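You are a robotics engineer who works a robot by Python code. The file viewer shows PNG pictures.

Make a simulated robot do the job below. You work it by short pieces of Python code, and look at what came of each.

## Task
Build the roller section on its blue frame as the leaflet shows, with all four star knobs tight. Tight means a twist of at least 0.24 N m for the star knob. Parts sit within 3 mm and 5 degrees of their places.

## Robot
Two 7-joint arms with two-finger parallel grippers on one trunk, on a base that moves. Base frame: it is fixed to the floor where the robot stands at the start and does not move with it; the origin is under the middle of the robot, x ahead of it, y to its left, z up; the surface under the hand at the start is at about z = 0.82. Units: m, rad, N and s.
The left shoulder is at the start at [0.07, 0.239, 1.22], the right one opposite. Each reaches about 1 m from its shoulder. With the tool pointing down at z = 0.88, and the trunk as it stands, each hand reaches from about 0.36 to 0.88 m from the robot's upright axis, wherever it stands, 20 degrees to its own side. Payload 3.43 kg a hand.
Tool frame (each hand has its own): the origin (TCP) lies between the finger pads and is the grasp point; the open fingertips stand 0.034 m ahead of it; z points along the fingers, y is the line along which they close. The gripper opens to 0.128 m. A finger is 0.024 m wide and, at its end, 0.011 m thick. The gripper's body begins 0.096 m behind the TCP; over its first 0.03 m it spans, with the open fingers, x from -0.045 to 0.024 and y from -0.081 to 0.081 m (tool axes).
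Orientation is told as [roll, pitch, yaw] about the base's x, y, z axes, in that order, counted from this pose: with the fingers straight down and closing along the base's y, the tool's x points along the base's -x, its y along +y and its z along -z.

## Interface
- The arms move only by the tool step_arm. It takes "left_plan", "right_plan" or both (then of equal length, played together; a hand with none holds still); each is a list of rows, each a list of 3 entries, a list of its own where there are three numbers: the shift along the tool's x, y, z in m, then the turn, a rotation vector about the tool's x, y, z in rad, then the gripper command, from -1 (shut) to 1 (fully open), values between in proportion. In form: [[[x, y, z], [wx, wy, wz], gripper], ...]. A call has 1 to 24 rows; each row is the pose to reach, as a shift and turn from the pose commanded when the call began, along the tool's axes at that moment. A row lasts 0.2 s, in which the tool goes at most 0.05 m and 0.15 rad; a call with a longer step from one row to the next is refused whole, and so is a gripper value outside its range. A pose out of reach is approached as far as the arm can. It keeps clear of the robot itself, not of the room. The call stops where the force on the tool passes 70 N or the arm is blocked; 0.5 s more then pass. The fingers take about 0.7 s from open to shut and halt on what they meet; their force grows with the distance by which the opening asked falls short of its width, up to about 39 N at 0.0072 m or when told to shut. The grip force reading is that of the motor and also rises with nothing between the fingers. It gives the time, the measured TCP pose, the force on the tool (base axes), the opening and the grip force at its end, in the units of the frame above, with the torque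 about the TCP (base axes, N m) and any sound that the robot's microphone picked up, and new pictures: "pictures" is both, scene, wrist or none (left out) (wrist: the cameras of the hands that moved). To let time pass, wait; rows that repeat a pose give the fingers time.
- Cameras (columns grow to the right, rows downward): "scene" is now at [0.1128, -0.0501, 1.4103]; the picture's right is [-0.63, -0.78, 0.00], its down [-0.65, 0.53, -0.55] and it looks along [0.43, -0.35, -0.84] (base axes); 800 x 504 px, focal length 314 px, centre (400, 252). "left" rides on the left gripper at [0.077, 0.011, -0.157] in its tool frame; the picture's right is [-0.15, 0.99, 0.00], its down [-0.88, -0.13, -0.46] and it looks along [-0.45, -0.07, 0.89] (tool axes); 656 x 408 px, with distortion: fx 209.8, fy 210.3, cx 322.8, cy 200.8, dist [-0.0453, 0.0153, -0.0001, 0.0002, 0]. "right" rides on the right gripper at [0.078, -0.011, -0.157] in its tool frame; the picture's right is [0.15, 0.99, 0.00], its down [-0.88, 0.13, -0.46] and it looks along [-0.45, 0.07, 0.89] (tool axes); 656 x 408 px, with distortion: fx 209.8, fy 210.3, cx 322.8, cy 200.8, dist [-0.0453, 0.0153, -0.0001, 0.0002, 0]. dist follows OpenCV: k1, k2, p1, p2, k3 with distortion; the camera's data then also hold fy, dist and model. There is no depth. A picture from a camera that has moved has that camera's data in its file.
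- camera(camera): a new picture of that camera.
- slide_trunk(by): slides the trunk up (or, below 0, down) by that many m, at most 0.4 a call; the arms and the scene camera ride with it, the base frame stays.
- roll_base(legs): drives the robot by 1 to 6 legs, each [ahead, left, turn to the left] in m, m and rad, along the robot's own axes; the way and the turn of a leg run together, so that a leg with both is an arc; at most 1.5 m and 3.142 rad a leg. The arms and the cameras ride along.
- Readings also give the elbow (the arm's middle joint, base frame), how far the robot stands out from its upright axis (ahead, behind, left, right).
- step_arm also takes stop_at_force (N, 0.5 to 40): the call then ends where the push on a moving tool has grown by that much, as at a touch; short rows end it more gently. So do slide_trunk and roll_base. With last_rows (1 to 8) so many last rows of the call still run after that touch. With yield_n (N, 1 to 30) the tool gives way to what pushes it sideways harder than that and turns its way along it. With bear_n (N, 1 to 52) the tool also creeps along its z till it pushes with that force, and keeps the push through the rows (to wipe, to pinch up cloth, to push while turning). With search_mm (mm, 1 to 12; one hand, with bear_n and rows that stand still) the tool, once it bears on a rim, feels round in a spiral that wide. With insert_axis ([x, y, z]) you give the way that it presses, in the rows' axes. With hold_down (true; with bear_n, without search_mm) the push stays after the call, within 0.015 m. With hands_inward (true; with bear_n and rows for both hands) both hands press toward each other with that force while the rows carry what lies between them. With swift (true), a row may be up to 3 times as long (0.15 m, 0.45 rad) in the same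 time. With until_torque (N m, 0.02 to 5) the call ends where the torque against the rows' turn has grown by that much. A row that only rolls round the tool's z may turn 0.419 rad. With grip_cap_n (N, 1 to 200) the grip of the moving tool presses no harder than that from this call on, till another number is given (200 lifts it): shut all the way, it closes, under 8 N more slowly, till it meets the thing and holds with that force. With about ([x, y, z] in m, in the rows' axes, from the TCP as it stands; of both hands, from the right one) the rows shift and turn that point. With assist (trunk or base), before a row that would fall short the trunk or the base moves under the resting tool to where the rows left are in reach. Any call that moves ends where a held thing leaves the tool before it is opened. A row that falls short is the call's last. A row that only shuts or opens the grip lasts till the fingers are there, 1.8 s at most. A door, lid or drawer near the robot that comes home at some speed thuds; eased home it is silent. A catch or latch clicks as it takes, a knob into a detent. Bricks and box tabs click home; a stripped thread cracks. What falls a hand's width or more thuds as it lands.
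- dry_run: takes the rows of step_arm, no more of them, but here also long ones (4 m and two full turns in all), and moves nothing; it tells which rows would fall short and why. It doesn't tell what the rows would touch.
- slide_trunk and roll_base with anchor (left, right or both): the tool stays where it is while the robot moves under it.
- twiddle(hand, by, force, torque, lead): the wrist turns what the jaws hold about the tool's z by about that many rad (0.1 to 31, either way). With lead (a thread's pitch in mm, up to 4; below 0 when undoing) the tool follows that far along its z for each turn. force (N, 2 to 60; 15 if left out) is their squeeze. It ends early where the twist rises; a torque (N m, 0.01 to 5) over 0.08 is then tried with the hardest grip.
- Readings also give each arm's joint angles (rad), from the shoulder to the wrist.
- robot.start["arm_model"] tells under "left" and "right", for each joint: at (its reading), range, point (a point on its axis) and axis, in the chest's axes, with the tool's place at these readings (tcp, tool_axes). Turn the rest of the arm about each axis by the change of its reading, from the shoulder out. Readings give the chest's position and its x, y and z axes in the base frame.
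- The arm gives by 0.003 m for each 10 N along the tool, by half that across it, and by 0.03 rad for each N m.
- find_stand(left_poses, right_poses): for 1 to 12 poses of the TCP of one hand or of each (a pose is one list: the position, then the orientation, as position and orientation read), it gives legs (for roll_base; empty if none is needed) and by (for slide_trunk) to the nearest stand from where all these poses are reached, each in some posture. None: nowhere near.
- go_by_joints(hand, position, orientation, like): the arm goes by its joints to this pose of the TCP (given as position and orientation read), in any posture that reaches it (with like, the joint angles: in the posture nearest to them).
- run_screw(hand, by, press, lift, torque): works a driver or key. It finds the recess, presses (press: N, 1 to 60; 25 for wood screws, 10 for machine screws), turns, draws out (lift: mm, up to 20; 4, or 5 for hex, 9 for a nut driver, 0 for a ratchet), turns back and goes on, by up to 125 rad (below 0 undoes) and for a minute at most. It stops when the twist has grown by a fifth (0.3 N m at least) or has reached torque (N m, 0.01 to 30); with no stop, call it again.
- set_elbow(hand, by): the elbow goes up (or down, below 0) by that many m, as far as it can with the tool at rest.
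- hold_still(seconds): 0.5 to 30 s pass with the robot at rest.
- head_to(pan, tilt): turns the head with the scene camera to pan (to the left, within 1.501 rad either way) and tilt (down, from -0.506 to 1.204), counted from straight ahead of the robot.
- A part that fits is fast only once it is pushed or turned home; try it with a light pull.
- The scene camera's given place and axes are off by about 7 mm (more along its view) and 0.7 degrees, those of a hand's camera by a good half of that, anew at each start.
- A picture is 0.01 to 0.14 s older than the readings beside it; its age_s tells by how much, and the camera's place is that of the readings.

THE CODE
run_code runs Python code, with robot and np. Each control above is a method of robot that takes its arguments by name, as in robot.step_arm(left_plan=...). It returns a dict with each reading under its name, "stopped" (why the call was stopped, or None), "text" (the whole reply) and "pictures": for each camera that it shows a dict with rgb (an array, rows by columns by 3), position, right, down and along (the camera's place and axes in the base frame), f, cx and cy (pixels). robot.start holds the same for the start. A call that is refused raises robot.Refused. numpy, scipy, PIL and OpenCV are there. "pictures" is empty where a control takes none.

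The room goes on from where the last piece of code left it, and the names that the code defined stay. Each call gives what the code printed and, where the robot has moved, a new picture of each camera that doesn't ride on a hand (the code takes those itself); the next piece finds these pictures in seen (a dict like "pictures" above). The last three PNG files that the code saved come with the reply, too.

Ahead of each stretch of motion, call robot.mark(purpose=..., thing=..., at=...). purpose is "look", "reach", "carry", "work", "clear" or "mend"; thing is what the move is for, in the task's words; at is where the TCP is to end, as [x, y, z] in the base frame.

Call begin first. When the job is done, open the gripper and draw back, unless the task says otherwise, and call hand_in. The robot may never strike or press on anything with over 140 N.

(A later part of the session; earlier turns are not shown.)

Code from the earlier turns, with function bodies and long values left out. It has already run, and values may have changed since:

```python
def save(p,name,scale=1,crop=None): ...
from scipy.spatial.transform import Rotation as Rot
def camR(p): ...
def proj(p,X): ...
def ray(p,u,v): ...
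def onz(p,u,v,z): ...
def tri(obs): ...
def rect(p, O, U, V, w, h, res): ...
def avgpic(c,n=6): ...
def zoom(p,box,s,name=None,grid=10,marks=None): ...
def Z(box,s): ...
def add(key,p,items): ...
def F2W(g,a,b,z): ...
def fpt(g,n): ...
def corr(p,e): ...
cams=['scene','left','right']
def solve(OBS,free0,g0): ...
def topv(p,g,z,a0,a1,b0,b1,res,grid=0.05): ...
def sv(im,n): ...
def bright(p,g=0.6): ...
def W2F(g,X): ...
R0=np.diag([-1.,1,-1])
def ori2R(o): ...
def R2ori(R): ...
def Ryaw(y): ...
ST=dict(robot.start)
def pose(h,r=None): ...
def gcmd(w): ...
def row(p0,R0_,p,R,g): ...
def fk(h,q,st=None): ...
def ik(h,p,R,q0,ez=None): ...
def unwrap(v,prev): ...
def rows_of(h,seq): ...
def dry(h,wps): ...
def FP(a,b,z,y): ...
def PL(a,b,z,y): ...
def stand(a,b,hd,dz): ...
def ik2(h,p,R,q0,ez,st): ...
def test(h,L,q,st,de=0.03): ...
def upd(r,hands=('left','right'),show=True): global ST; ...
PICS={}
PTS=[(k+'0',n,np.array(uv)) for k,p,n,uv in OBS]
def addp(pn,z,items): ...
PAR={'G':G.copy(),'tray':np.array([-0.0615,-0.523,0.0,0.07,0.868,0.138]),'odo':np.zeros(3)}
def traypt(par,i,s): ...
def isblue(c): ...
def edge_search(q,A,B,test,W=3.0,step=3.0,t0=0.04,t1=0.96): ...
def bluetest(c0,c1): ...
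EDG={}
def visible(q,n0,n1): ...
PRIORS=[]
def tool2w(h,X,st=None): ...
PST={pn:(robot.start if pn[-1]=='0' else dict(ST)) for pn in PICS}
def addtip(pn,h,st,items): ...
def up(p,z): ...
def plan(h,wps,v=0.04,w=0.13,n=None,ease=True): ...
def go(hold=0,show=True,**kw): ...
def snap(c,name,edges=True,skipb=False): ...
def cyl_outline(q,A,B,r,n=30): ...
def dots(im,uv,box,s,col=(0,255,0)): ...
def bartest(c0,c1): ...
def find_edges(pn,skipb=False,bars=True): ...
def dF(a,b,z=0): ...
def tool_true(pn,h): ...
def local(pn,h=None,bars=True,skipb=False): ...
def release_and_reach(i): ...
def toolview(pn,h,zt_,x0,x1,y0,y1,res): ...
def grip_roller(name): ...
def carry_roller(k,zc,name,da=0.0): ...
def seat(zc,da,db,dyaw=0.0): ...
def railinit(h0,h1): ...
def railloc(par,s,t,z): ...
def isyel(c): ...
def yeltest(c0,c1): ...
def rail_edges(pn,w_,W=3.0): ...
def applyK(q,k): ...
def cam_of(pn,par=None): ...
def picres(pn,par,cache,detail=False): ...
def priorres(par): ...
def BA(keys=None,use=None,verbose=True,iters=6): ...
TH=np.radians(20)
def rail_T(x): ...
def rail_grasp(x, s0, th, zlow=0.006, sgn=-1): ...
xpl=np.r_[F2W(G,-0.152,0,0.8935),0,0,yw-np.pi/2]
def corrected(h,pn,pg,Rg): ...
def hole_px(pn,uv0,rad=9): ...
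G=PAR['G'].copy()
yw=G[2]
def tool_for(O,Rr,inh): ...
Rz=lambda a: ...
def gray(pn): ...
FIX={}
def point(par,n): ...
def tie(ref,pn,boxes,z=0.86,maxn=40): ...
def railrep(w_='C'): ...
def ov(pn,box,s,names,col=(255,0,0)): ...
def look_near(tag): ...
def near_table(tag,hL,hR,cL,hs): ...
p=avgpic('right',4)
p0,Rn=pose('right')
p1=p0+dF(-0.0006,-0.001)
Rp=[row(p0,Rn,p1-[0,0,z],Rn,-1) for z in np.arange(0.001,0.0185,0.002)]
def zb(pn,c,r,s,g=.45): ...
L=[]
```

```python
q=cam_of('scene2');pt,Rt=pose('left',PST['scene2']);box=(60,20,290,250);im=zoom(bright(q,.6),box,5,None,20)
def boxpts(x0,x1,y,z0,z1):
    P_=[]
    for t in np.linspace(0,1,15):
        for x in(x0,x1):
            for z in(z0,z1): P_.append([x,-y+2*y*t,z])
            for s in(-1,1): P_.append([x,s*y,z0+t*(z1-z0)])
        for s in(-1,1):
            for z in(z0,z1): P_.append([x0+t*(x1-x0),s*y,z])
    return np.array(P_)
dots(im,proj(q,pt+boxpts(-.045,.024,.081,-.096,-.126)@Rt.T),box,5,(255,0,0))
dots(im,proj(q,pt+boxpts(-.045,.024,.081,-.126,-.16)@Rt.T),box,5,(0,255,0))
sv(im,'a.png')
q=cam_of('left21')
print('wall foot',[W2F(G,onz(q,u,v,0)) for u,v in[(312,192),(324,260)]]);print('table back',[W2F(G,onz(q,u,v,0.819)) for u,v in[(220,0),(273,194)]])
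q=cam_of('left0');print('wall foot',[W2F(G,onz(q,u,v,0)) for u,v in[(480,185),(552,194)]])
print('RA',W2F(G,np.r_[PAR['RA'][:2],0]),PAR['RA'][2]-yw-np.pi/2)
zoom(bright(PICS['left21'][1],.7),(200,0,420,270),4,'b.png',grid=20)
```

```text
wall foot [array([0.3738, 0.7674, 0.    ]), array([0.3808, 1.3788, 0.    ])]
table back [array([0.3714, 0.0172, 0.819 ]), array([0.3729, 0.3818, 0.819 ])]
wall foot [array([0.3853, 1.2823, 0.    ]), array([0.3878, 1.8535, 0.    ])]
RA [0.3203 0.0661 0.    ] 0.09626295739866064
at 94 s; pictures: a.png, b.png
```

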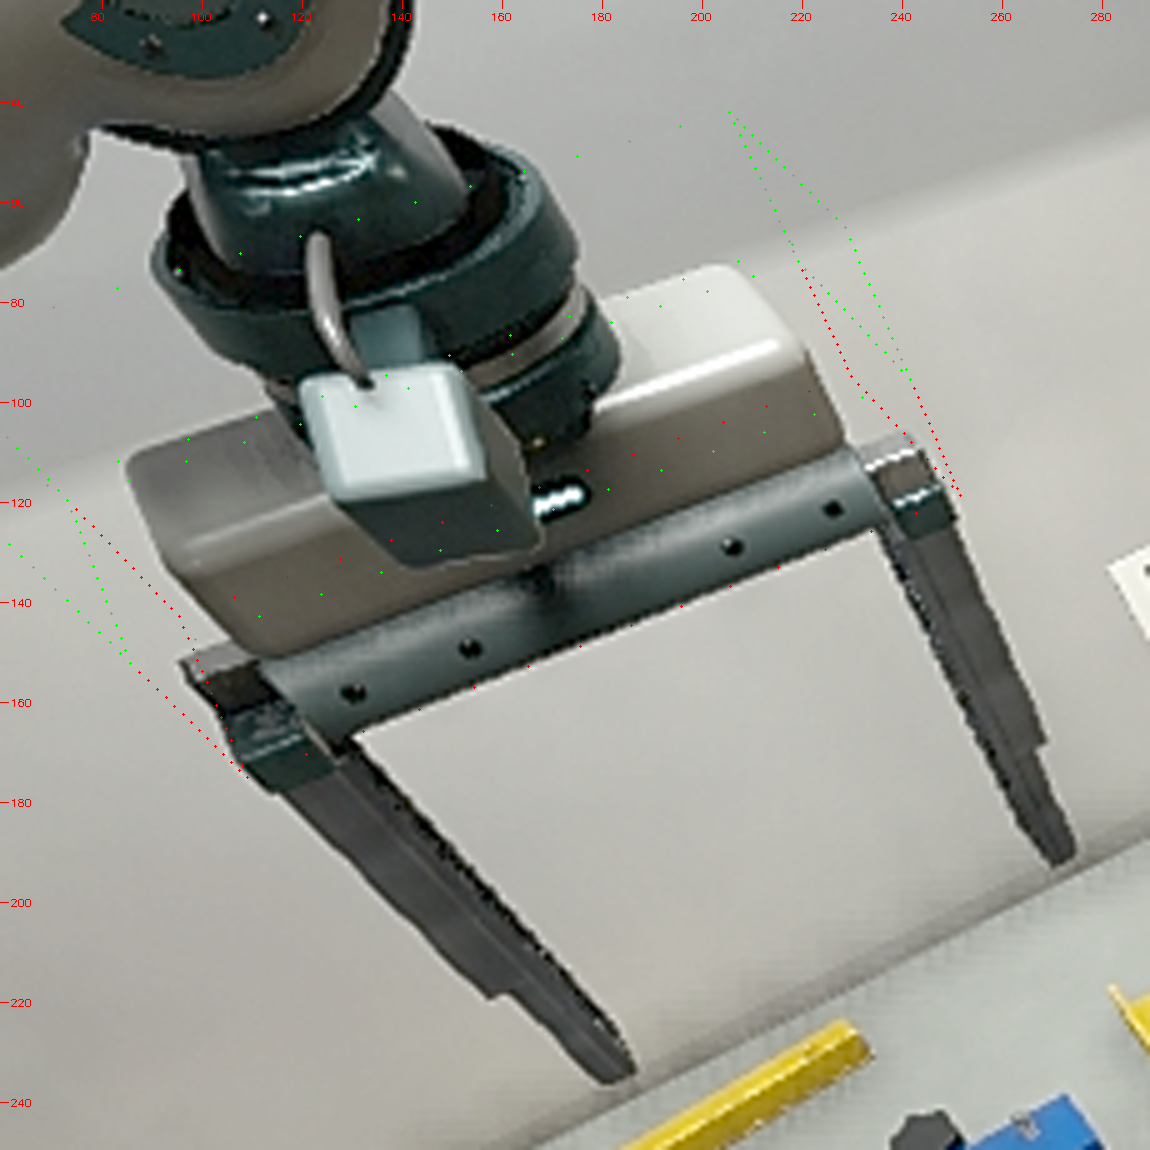

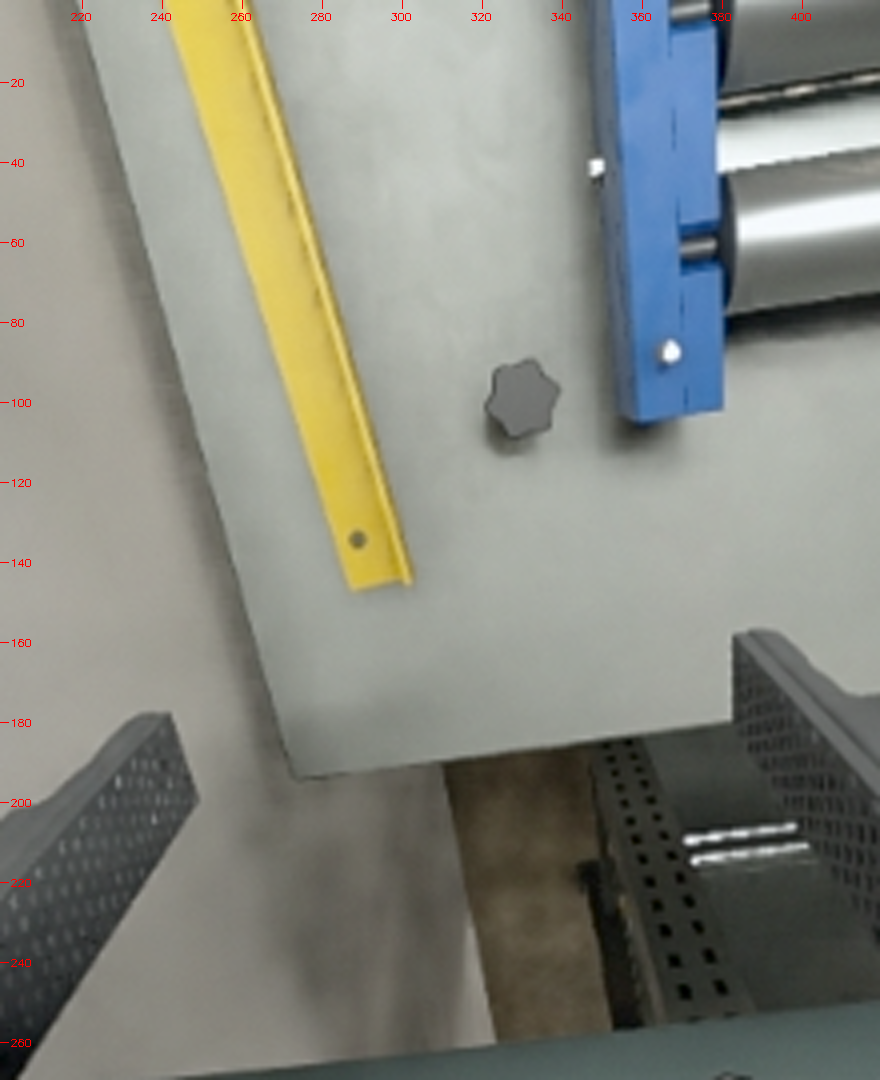

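```python
PTS[:]=[x for x in PTS if x[1] not in FIX and not x[1].startswith('Q,C')]
for pn in list(EDG):
    if pn[-2:] in('25','26','27','28') and pn!='right25': EDG[pn]=[]
    EDG[pn]=[x for x in EDG[pn] if not(x[0].startswith('Q,C') or x[0].endswith(',0') or (x[0][0] in 'FN' and x[0][3]=='b' and x[1][3]=='b') or x[0][0]=='X')]
PAR.pop('RC');PRIORS.append(lambda par:(par['G'][4]-0.075)/0.0005)
addp('right25',Z((440,30),4),[('FLot',591,157),('FLit',478,137),('FLib',251,238),('FLs1',594,216),('Q,A,f,o,0',651,133),('Q,A,f,o,2',760,88),('Q,A,n,o,0',440,1133),('Q,A,n,o,2',508,1174),('k2',449,855)])
addp('left4',Z((230,0),4),[('Q,A,f,e,1',229,593),('Q,A,f,o,2',295,585)])
sd=BA()
```

```text
scene0 pts 25 0.46 edges 346 0.1 [ 0.1 -0.4  0.8 -0.6 -0.7  0.4]
scene1 pts 9 0.31 edges 409 0.09 [ 1.1 -0.2 -0.2 -0.1 -0.1 -0.4]
left0 pts 39 0.41 edges 312 0.08 [-0.1 -0.5  0.7  2.2  0.2  0.1]
left1 pts 32 0.51 edges 244 0.09 [ 0.3  0.3 -0.3 -1.3 -0.2  1.1]
right0 pts 18 0.58 edges 239 0.23 [ 1.3 -0.6  0.6  1.3  0.6  0.4]
right1 pts 14 1.02 edges 203 0.16 [-0.4 -0.2 -0.5  1.7 -0.5  2.3]
sceneT pts 7 0.29 edges 0  [-0.2 -0.  -0.7  0.2  0.9 -2.4]
leftT pts 4 0.21 edges 0  [ 0.4  0.   0.4  0.2 -0.8 -0.2]
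rightT pts 7 0.38 edges 0  [ 1.6 -0.3  0.5 -0.7 -1.5 -0.5]
scene2 pts 0  edges 369 0.06 [-0.3  0.3  0.5 -0.4 -0.4  0.7]
left2 pts 0  edges 242 0.09 [-0.   0.3 -0.5  1.3 -0.5  0.6]
right2 pts 0  edges 198 0.16 [ 0.9 -0.5  0.1 -0.4 -1.6  1.4]
right3 pts 7 0.71 edges 143 0.21 [ 0.4 -0.1  0.4 -1.5 -1.6 -1.2]
right4 pts 2 0.59 edges 45 0.1 [ 1.4  0.3 -0.4 -0.   0.5 -2.7]
left4 pts 16 0.6 edges 112 0.08 [-0.1 -0.1  0.4 -0.  -0.  -0.1]
right6 pts 14 0.79 edges 157 0.08 [ 0.1  0.6 -0.5 -1.8  1.9 -0.4]
scene6 pts 0  edges 260 0.07 [-0.2  0.2 -0.2 -0.4  0.   0.8]
right7 pts 0  edges 146 0.06 [-0.2  0.6 -0.9 -1.1 -0.3  1.9]
right8 pts 6 0.41 edges 131 0.09 [-1.8 -2.3  0.4  1.5  1.2 -2.2]
right10 pts 0  edges 114 0.18 [ 0.2  0.1 -0.3 -3.  -1.3  1. ]
right11 pts 6 0.41 edges 119 0.14 [-1.2 -1.4 -0.6  0.1 -0.  -4. ]
right13 pts 0  edges 119 0.07 [ 0.2  0.9 -0.4  0.2 -1.4  0.6]
right14 pts 0  edges 42 0.11 [-2.1  0.7  0.3  4.   5.9 -0.5]
right16 pts 0  edges 141 0.06 [ 0.1 -0.2  0.3 -0.1 -0.2  0.8]
right17 pts 0  edges 64 0.13 [-0.5 -0.1  0.1  6.1  1.1  2.4]
right19 pts 1 0.24 edges 157 0.07 [ 0.7  0.2  0.5  1.5 -0.5 -0.3]
right20 pts 0  edges 130 0.09 [-0.9  0.1  0.4 -1.9 -2.2 -0.4]
right21 pts 4 0.54 edges 204 0.19 [ 0.3  1.2  0.4  0.   1.1 -0.1]
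scene21 pts 0  edges 228 0.14 [-0.2  0.1  0.  -0.3  0.2  0.8]
left21 pts 0  edges 66 0.13 [-0.1 -0.  -0.4 -0.6 -0.  -0.7]
scene25 pts 1 0.12 edges 0  [ 0.   0.2 -0.1  1.6 -0.1  0.2]
right25 pts 9 0.69 edges 200 0.11 [-1.1 -0.3 -0.9 -1.6  0.9  0.2]
G [ 0.4749 -0.1385 -0.2606  0.8185  0.0745  0.2096  0.1282  0.1638  0.1521  0.185   0.0144] +- [0.6 0.6 1.  1.3 0.3 0.2 0.2 0.2 0.2 0.3 0.3]
tray [-0.0572 -0.5242  0.0048  0.0719  0.8532  0.141 ] +- [0.8 0.8 1.6 0.2 1.3 0.3]
odo [-0.0006  0.0014  0.0002] +- [0.8 1.  1.6]
Escene [ 0.0028  0.0102 -0.     -0.0021 -0.0016  0.0054] +- [1.1 1.1 1.6 1.8 1.6 1.5]
Eleft [ 0.008   0.0015  0.01    0.0074 -0.0071  0.0043] +- [0.7 0.9 1.5 2.4 1.6 1.6]
Eright [ 0.0009  0.0001 -0.0006  0.0036 -0.0029  0.0002] +- [0.7 0.8 1.2 1.2 1.1 1.2]
k2 [ 0.2299 -0.0111  0.8577] +- [2.1 1.2 2.4]
k1 [0.2103 0.1944 0.8517] +- [1.2 1.1 2.5]
k3 [ 0.217  -0.1434  0.8546] +- [3.5 1.9 4.7]
k4 [ 0.0011 -0.7628  0.8559] +- [1.1 3.2 2.9]
fing [-0.      0.0117  0.0338  0.0007] +- [0.5 0.2 0.7 0.2]
slot [0.0749 0.0081 0.1444] +- [0.1 0.2 0.2]
bar [0.1115 0.0139 0.0206] +- [0.5 0.3 1. ]
rail [-0.0117  0.0202  0.0237  0.0036  0.0228  0.2101] +- [0.3 0.4 0.3 0.2 0.3 0.4]
RB [ 0.4502 -0.4208 -0.3109] +- [0.7 0.7 1.2]
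RA [ 0.8025 -0.1569  1.4062] +- [0.9 0.9 1.5]
Kscene [-0.0034 -0.0069 -0.0047  0.    ] +- [2.4 3.6 4.  4. ]
Kleft [ 0.0016 -0.002  -0.0034  0.0004] +- [2.4 2.7 3.8 0.9]
Kright [-0.005  -0.0009 -0.007   0.0007] +- [1.6 2.6 3.1 0.7]
cost 730.7929837228786
at 94 s; pictures: none, as the robot has not moved
```

```python
G=PAR['G'].copy();yw=G[2];ZB=G[3]+G[4];ZT=G[3]
def kview(pn,k,z=0.857,r=0.03,res=0.00015):
    c=W2F(G,PAR[k]);return topv(bright(cam_of(pn),.5),G,z,c[0]-r,c[0]+r,c[1]-r,c[1]+r,res,0.01)
sv(np.vstack([np.hstack([kview(pn,'k4') for pn in['right17','right14','right3','right0']]),np.hstack([kview('left21','k1'),kview('right25','k2'),kview('left2','k2'),kview('left2','k3')])]),'a.png')
def railA_grasp(x,lean=np.radians(3.5)):
    O,Rr=rail_T(x);Rt=Rr@Rot.from_euler('x',-lean).as_matrix()@R0@Rot.from_euler('y',TH).as_matrix()
    tip=O+Rr@np.array([-0.032,0.022,0.007+0.012*np.sin(TH)]);return tip-0.034*Rt[:,2],Rt
pgA,RgA=railA_grasp(PAR['RA']);print(W2F(G,pgA),R2ori(RgA),'wrist',W2F(G,pgA-0.236*RgA[:,2]))
cs=np.array([[x,y,z] for x in(-.045,.03) for y in(-.066,.066) for z in(-.096,-.155)]);print('body max a',max(W2F(G,pgA+RgA@c)[0] for c in cs))
xpl=np.r_[F2W(G,G[8],0,ZB),0,0,yw+np.pi/2];pplA,RplA=railA_grasp(xpl,0);print(W2F(G,pplA))
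dry('left',[(pgA+[0,0,0.04],RgA),(pgA,RgA),(pgA+[0,0,0.12],RgA),(pplA+[0,0,0.05],RplA),(pplA,RplA)])
p0,Rn=pose('right')
for y in[-1.57,-1.0,-0.5]: dry('right',[(p0+[0,0,0.05],Rn),FP(-0.06,-0.4,0.98,yw+y),FP(0.001,-0.763,0.93,yw+y),FP(0.001,-0.763,0.878,yw+y),FP(0.001,-0.763,0.99,yw+y),FP(-0.152,-0.185,0.99,yw+y),FP(-0.152,-0.185,0.955,yw+y)])
```

```text
Traceback (most recent call last):
  File "code61", line 5, in <module>
    sv(np.vstack([np.hstack([kview(pn,'k4') for pn in['right17','right14','right3','right0']]),np.hstack([kview('left21','k1'),kview('right25','k2'),kview('left2','k2'),kview('left2','k3')])]),'a.png')
                                                                                               ~~~~~~~~~^^^^^^^^^^^^^^^^^^^^^^^^^^^^^^^^^^^^^^^^^^^^^^^^^^^^^^^^^^^^^^^^^^^^^^^^^^^^^^^^^^^^^^
ValueError: all the input array dimensions except for the concatenation axis must match exactly, but along dimension 0, the array at index 0 has size 400 and the array at index 1 has size 399
at 94 s; pictures: none, as the robot has not moved
```

```python
def kview(pn,k,z=0.857,r=0.03,res=0.00015):
    c=W2F(G,PAR[k]);return topv(bright(cam_of(pn),.5),G,z,c[0]-r,c[0]+r,c[1]-r,c[1]+r,res,0.01)[:399,:399]
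sv(np.vstack([np.hstack([kview(pn,'k4') for pn in['right17','right14','right3','right0']]),np.hstack([kview('left21','k1'),kview('right25','k2'),kview('left2','k2'),kview('left2','k3')])]),'a.png')
def railA_grasp(x,lean=np.radians(3.5)):
    O,Rr=rail_T(x);Rt=Rr@Rot.from_euler('x',-lean).as_matrix()@R0@Rot.from_euler('y',TH).as_matrix()
    tip=O+Rr@np.array([-0.032,0.022,0.007+0.012*np.sin(TH)]);return tip-0.034*Rt[:,2],Rt
pgA,RgA=railA_grasp(PAR['RA']);print(W2F(G,pgA),R2ori(RgA),'wrist',W2F(G,pgA-0.236*RgA[:,2]))
cs=np.array([[x,y,z] for x in(-.045,.03) for y in(-.066,.066) for z in(-.096,-.155)]);print('body max a',max(W2F(G,pgA+RgA@c)[0] for c in cs))
xpl=np.r_[F2W(G,G[8],0,ZB),0,0,yw+np.pi/2];pplA,RplA=railA_grasp(xpl,0);print(W2F(G,pplA))
dry('left',[(pgA+[0,0,0.04],RgA),(pgA,RgA),(pgA+[0,0,0.12],RgA),(pplA+[0,0,0.05],RplA),(pplA,RplA)])
p0,Rn=pose('right')
for y in[-1.57,-1.0,-0.5]: dry('right',[(p0+[0,0,0.05],Rn),FP(-0.06,-0.4,0.98,yw+y),FP(0.001,-0.763,0.93,yw+y),FP(0.001,-0.763,0.878,yw+y),FP(0.001,-0.763,0.99,yw+y),FP(-0.152,-0.185,0.99,yw+y),FP(-0.152,-0.185,0.955,yw+y)])
```

```text
[0.2995 0.044  0.8615] [-0.065   0.3484  1.384 ] wrist [0.2783 0.123  1.0828]
body max a 0.35848760923512735
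[ 0.1301 -0.0204  0.936 ]
every row is in reach
every row is in reach
every row is in reach
every row is in reach
at 94 s; pictures: scene, a.png
```

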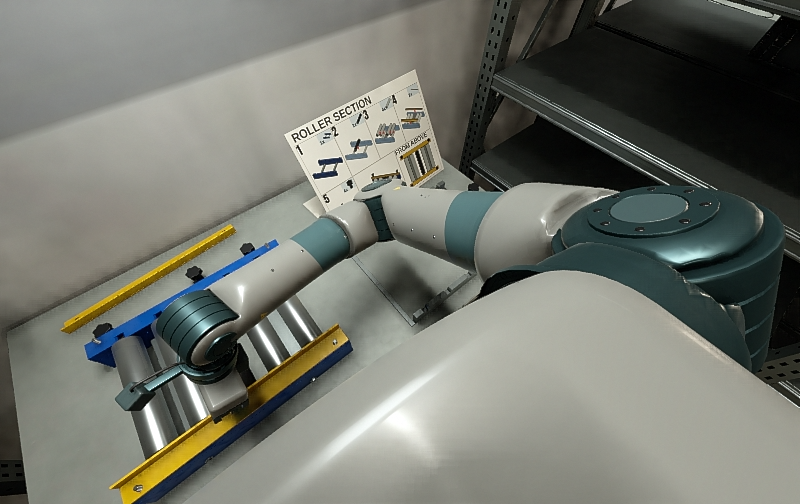

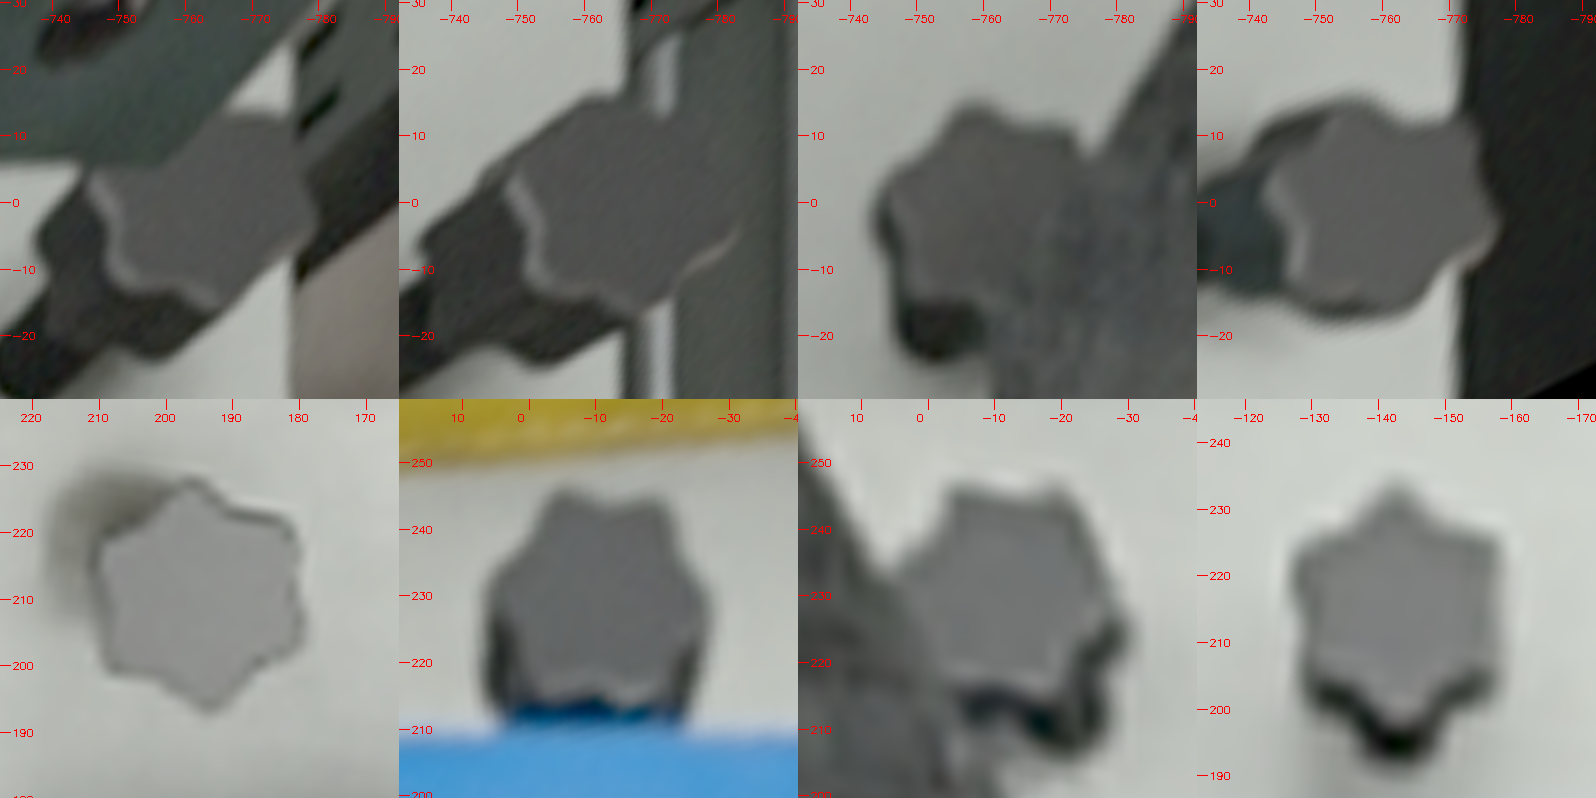

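```python
p0,Rn=pose('right')
robot.mark(purpose='clear',thing='yellow rail',at=(p0+[0,0,0.05]).tolist())
go(right=[[[0,0,-0.0015],[0,0,0],gcmd(0.016)]]*2,show=False)
robot.mark(purpose='reach',thing='yellow rail',at=pgA.tolist())
p0,Rn=pose('right');Y4=yw+np.radians(-104)
Rp=plan('right',[dict(p=p0+[0,0,0.055],r=0.025,v=0.025),dict(p=F2W(G,-0.06,-0.4,0.985),R=Ryaw(Y4),r=0.1,v=0.048),dict(p=F2W(G,0.0,-0.761,0.965),g=gcmd(0.052),r=0.03,v=0.048),dict(p=F2W(G,0.0,-0.761,0.925),v=0.025)]);print(len(Rp))
Lp=plan('left',[dict(p=F2W(G,0.255,0.16,1.06),g=gcmd(0.024),R=Ryaw(yw+np.pi/2+0.05),r=0.05),dict(p=pgA+[0,0,0.09],R=RgA,r=0.03),dict(p=pgA+[0,0,0.04],v=0.02)],n=len(Rp))
print(robot.dry_run(left_plan=Lp,right_plan=Rp)['text'])
r=go(left=Lp,right=Rp)
for c in cams: snap(c,c+'30',edges=False)
save(PICS['left30'][1],'l.png',2);save(PICS['right30'][1],'r.png',2)
```

```text
22
every row is in reach
t 100.9 stopped: None
  left F [0.3001 0.0414 0.9014] ori [-0.062, 0.344, 1.386] f [-0.8, -0.5, -0.3] tq [0.02, -0.06, 0.0] gap 0.0238 gf 0.1 elb [-0.029  0.25   1.197] q [ 1.2   0.38 -1.37  0.86 -1.6   1.16 -1.08]
  right F [ 0.0012 -0.7624  0.9271] ori [0.003, 0.003, -2.075] f [0.4, 0.2, 0.1] tq [-0.01, 0.01, -0.02] gap 0.0514 gf 0.0 elb [-0.323 -0.767  1.279] q [ 0.97  1.37 -1.32  1.5  -1.67  1.23 -1.2 ]
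  extra {"left joints allow a turn about the tool's z of": [1.92, -4.014], "right joints allow a turn about the tool's z of": [4.189, -1.745]}
at 101 s; pictures: scene, l.png, r.png
```

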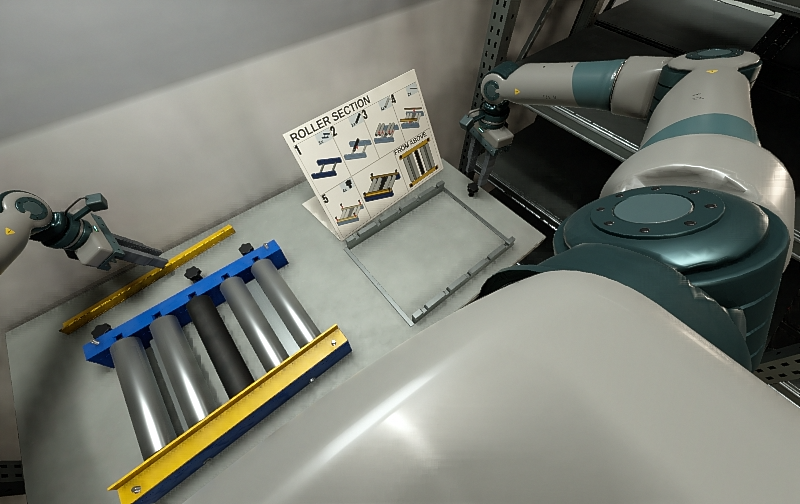

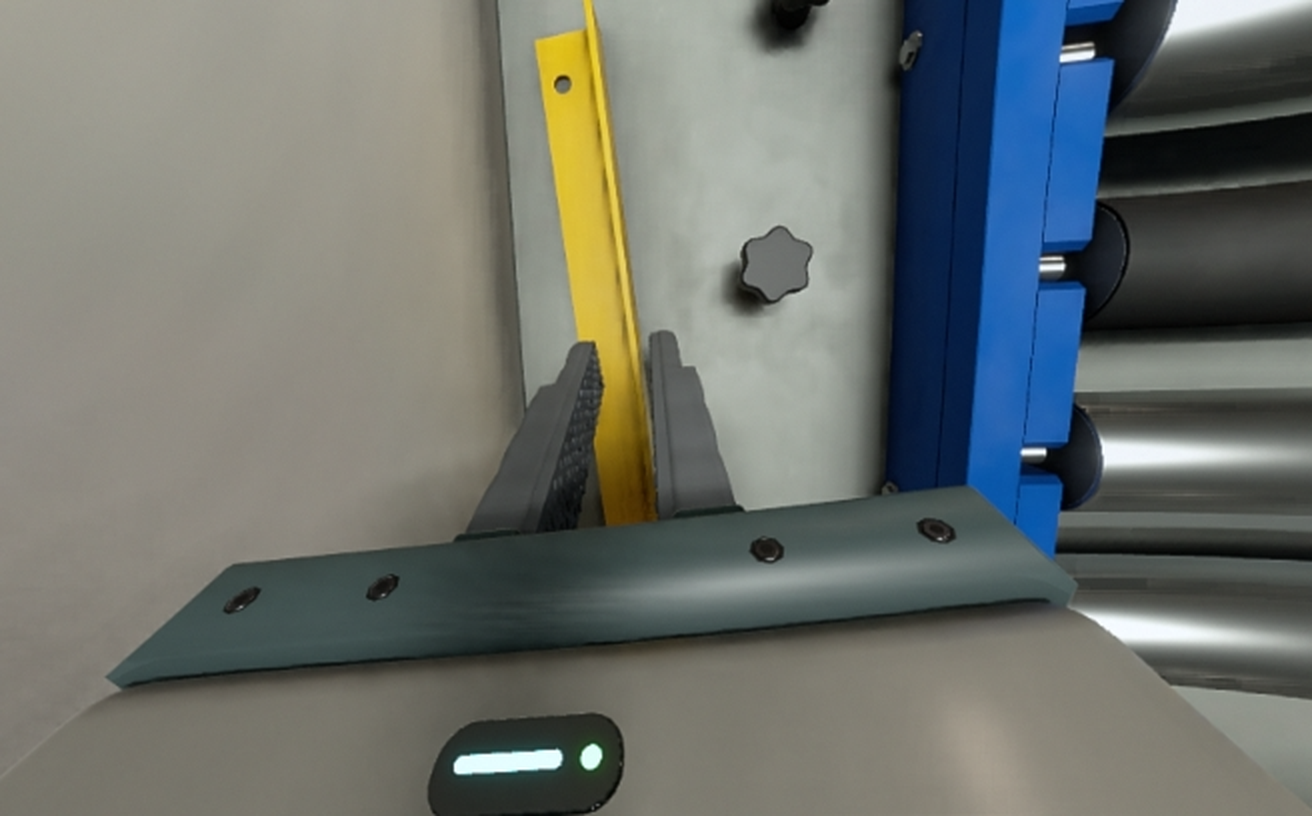

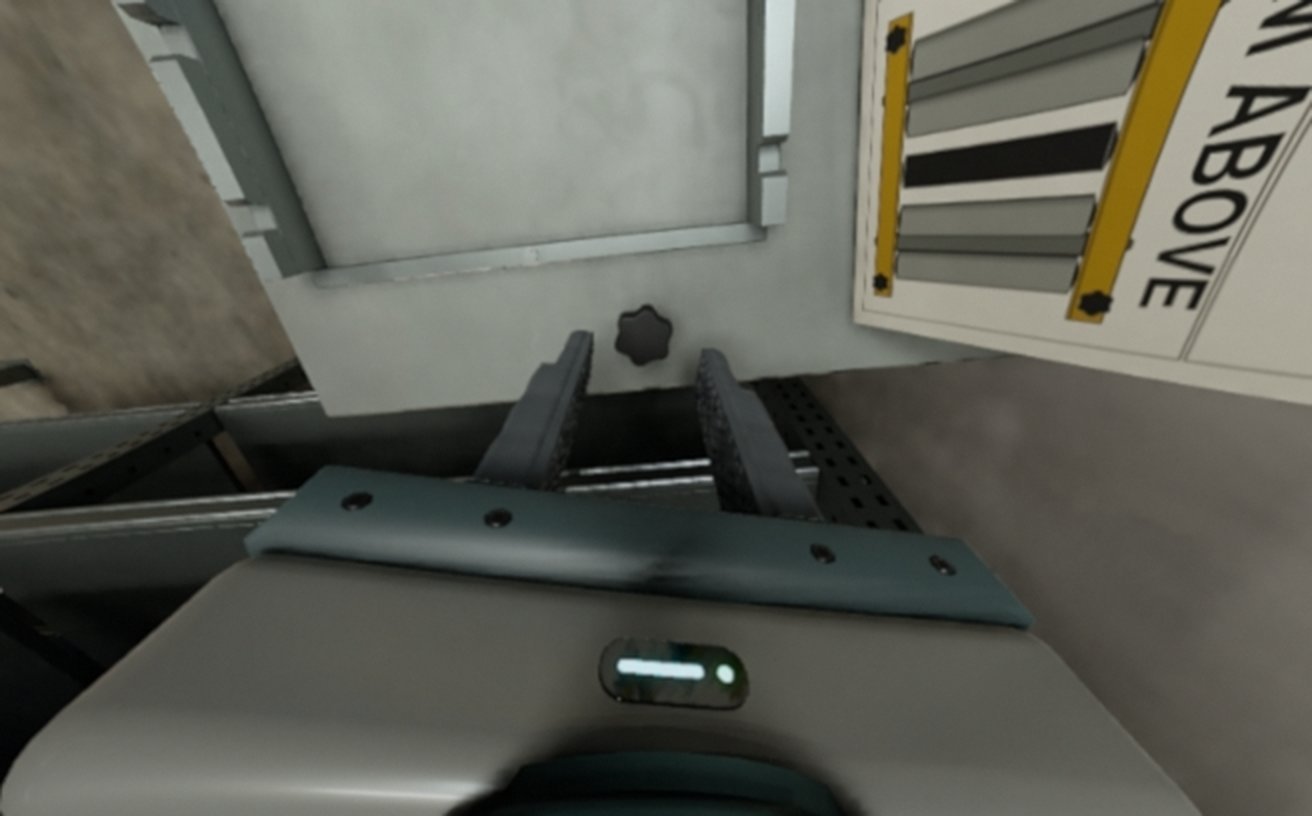

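```python
zoom(PICS['left30'][1],(250,0,340,70),12,'a.png',grid=10)
zoom(bright(PICS['left30'][1],.7),(270,100,420,210),9,'b.png',grid=10)
zoom(bright(PICS['right30'][1],.5),(275,140,375,210),12,'c.png',grid=10)
```

```text
at 101 s; pictures: a.png, b.png, c.png
```

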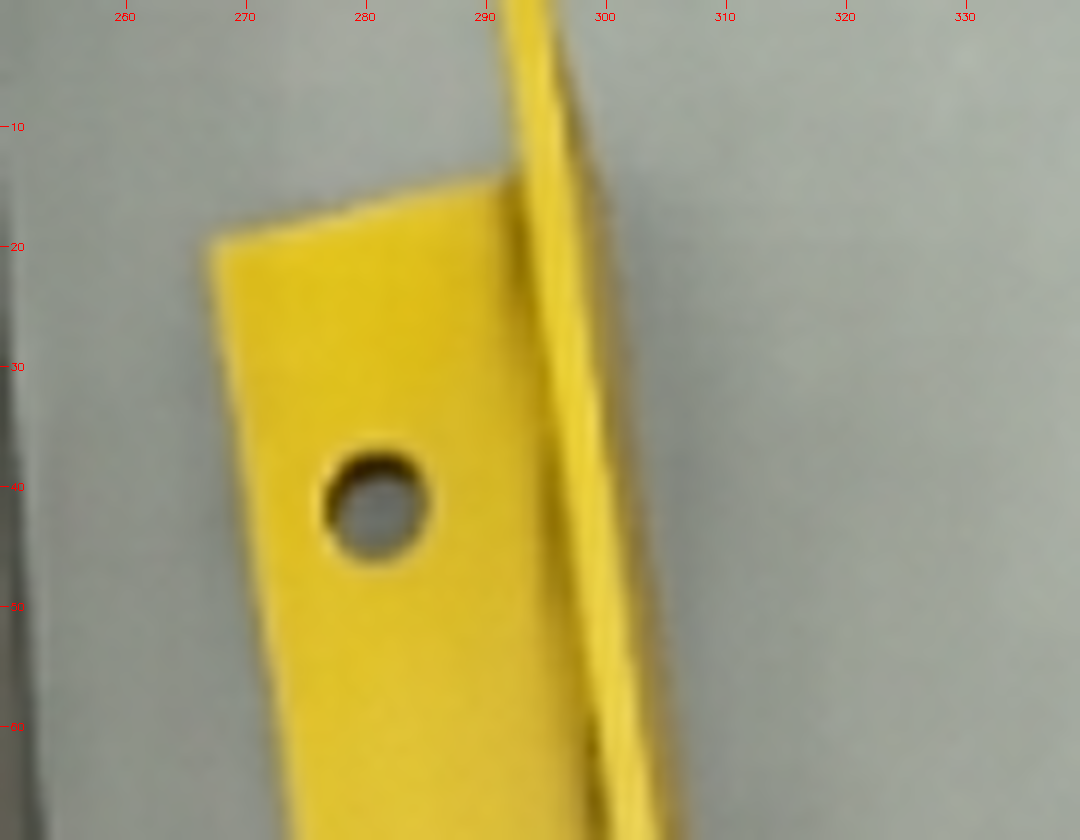

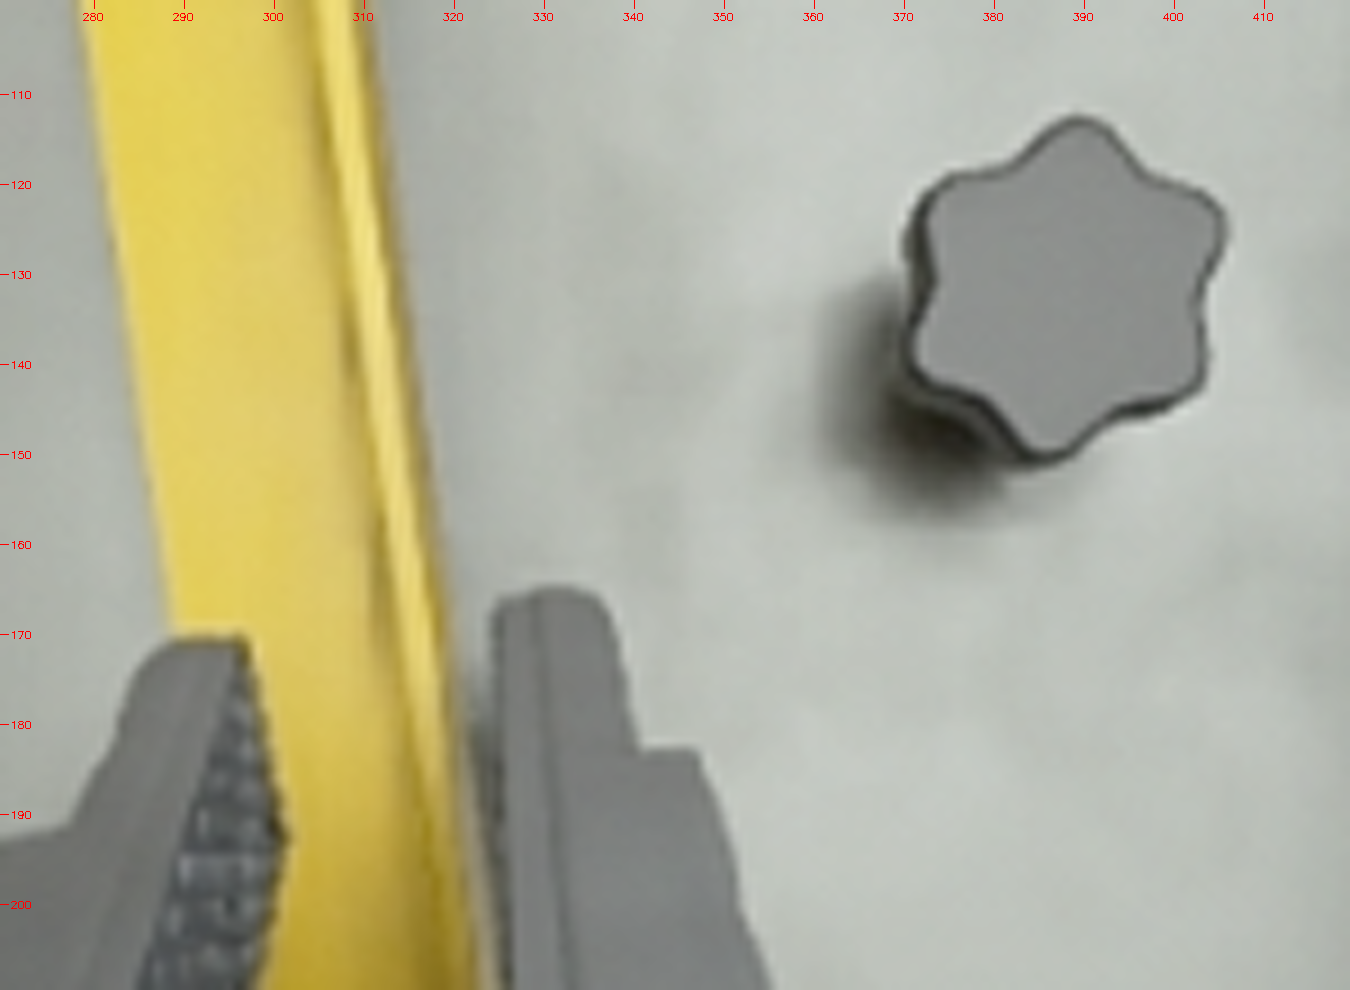

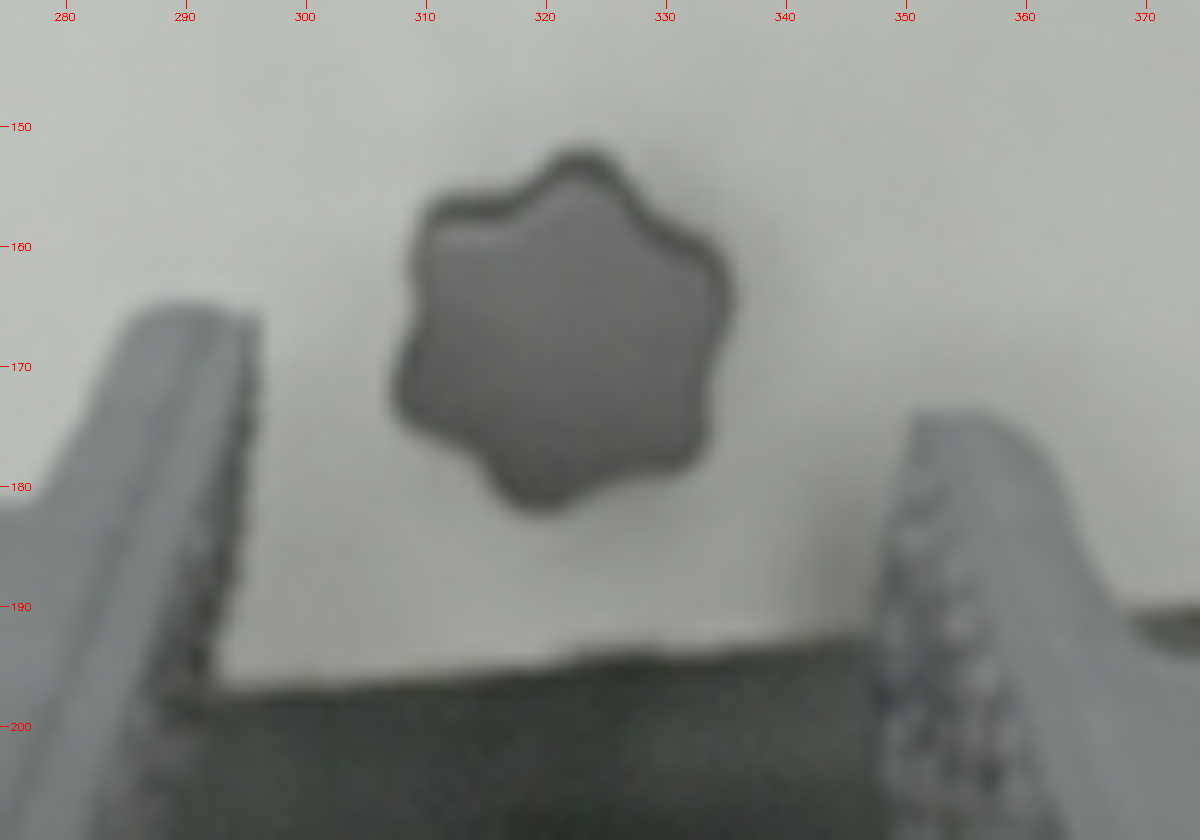

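```python
MAN={}
def lineobs(pn,n0,n1,uvs):
    q=cam_of(pn);A,B=point(PAR,n0),point(PAR,n1);ts=np.linspace(0,1,800);uv=proj(q,A+ts[:,None]*(B-A));out=[]
    for u in uvs:
        i=min(798,int(np.argmin(np.linalg.norm(uv-u,axis=1))));d=uv[i+1]-uv[i];d/=np.linalg.norm(d);out.append([ts[i],*u,-d[1],d[0]])
    return (n0,n1,np.array(out))
def clean(pn): EDG[pn]=[x for x in EDG[pn] if not(x[0].endswith(',0') or (x[0][0] in 'FN' and x[0][3]=='b' and x[1][3]=='b') or x[0][0]=='X')]
za,zb_=Z((250,0),12),Z((270,100),9)
addp('left30',za,[('Q,A,hn,h,1',378,507),('Q,A,n,e,1',207,237)]);addp('left30',zb_,[('k2',1063,290)])
addtip('leftT','left',dict(robot.start,left_finger_gap=0.0238),[(1,-1,*zb_(249,634)),(-1,-1,*zb_(291,833)),(1,1,*zb_(492,601))])
zc_=Z((275,140),12)
addtip('rightT','right',dict(robot.start,right_finger_gap=0.0514),[(1,-1,*zc_(264,315)),(1,1,*zc_(912,412)),(-1,1,*zc_(866,680))])
addp('right30',zc_,[('k4',562,346)])
for pn in['left30','right30','scene30']: PAR.setdefault('d'+pn,np.zeros(6))
PAR['kz']=np.array([0.856]);PRIORS.append(lambda par:np.array([(par[k][2]-par['kz'][0])/0.0003 for k in['k1','k2','k3','k4']]))
_W2F=W2F
for it in range(2):
    find_edges('left30',bars=False);rail_edges('left30','A');clean('left30')
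    EDG['left30'].append(lineobs('left30','Q,A,n,m,2','Q,A,f,m,2',[za(527,5),za(582,420),za(640,835),zb_(337,5),zb_(380,360),zb_(428,720)]))
    sd=BA(verbose=False)
for k in['G','rail','RA','Eleft','Eright','fing','dleft30','dright30','dleftT','drightT','kz']: print(k,PAR[k],(sd[k]*1000).round(1))
for k in['k1','k2','k3','k4']: print(k,W2F(G,PAR[k]))
rp,re,B=picres('left30',PAR,{},True);print(rp.round(1),np.median(np.abs(re)),re[-6:])
ZT=PAR['G'][3];pgA,RgA=railA_grasp(PAR['RA']);pt,Rt=tool_true('left30','left');print('to go',W2F(G,pgA)-W2F(G,pt),R2ori(RgA)-R2ori(Rt))
```

```text
G [ 0.4753 -0.1384 -0.2605  0.8183  0.0744  0.2096  0.1282  0.1638  0.1521  0.185   0.0144] [0.5 0.5 0.9 1.2 0.3 0.2 0.1 0.2 0.2 0.3 0.3]
rail [-0.0118  0.0205  0.0238  0.0035  0.0228  0.2102] [0.3 0.3 0.3 0.2 0.3 0.3]
RA [ 0.8028 -0.1568  1.4058] [0.8 0.8 1.4]
Eleft [ 0.0083  0.0018  0.0102  0.0072 -0.0067  0.0049] [0.7 0.8 1.4 2.  1.5 1.5]
Eright [ 0.0009  0.0005 -0.0003  0.0035 -0.0029  0.0004] [0.6 0.7 1.2 1.2 1.1 1.1]
fing [-0.0001  0.0117  0.0338  0.0006] [0.4 0.2 0.7 0.2]
dleft30 [0.0014 0.0001 0.0002 0.0013 0.0015 0.0021] [0.8 0.8 0.7 2.1 2.3 2. ]
dright30 [-0.0002  0.0003  0.      0.0007  0.0003  0.0001] [0.9 0.9 1.  2.8 2.8 3. ]
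dleftT [ 0.0003 -0.0001  0.0003 -0.     -0.0006 -0.0003] [0.7 0.7 0.8 2.7 2.7 2.5]
drightT [ 0.0015 -0.0006  0.0006 -0.0012 -0.0014 -0.0004] [0.8 0.7 0.9 2.8 2.8 2.5]
kz [0.8545] [1.4]
k1 [0.2098 0.1945 0.8544]
k2 [ 0.2323 -0.0109  0.8545]
k3 [ 0.2168 -0.1427  0.8545]
k4 [ 0.0012 -0.7631  0.8545]
[-0.1 -0.2  0.3  0.1  0.  -0. ] 0.18154322672187947 [0.1466 0.1693 0.4397 0.4625 0.0299 0.0642]
to go [ 0.0006  0.0023 -0.0399] [-0.001   0.0053 -0.0038]
at 101 s; pictures: none, as the robot has not moved
```

```python
p1,R1=corrected('left','left30',pgA,RgA)
r=go(left=plan('left',[dict(p=p1,R=R1,v=0.012)]))
print('err',np.array(ST['left_position'])-p1)
snap('left','left31',edges=False)
if np.linalg.norm(ST['left_force'])<4:
    r=go(left=[[[0,0,0],[0,0,0],-1.0]]);p=snap('left','left32',edges=False);save(p,'l.png',2)
```

```text
t 102.3 stopped: None
  left F [0.2998 0.0446 0.863 ] ori [-0.068, 0.35, 1.385] f [-0.2, 0.2, -0.2] tq [-0.01, -0.03, 0.02] gap 0.0238 gf 0.1 elb [-0.031  0.233  1.18 ] q [ 1.15  0.34 -1.36  0.76 -1.59  1.11 -1.16]
  extra {"left joints allow a turn about the tool's z of": [1.745, -4.189]}
err [-0.0007  0.0011  0.0015]
t 102.9 stopped: None
  left F [0.2995 0.0456 0.862 ] ori [-0.065, 0.347, 1.379] f [-0.1, 0.5, 0.7] tq [0.05, 0.03, 0.1] gap 0.0035 gf 38.8 elb [-0.033  0.231  1.177] q [ 1.15  0.34 -1.36  0.75 -1.59  1.12 -1.17]
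  extra {'left_mean force': [-0.33, 0.48, 0.27], 'right_mean force': [0.03, -0.16, 0.16], "left joints allow a turn about the tool's z of": [1.745, -4.189]}
at 103 s; pictures: scene, l.png
```

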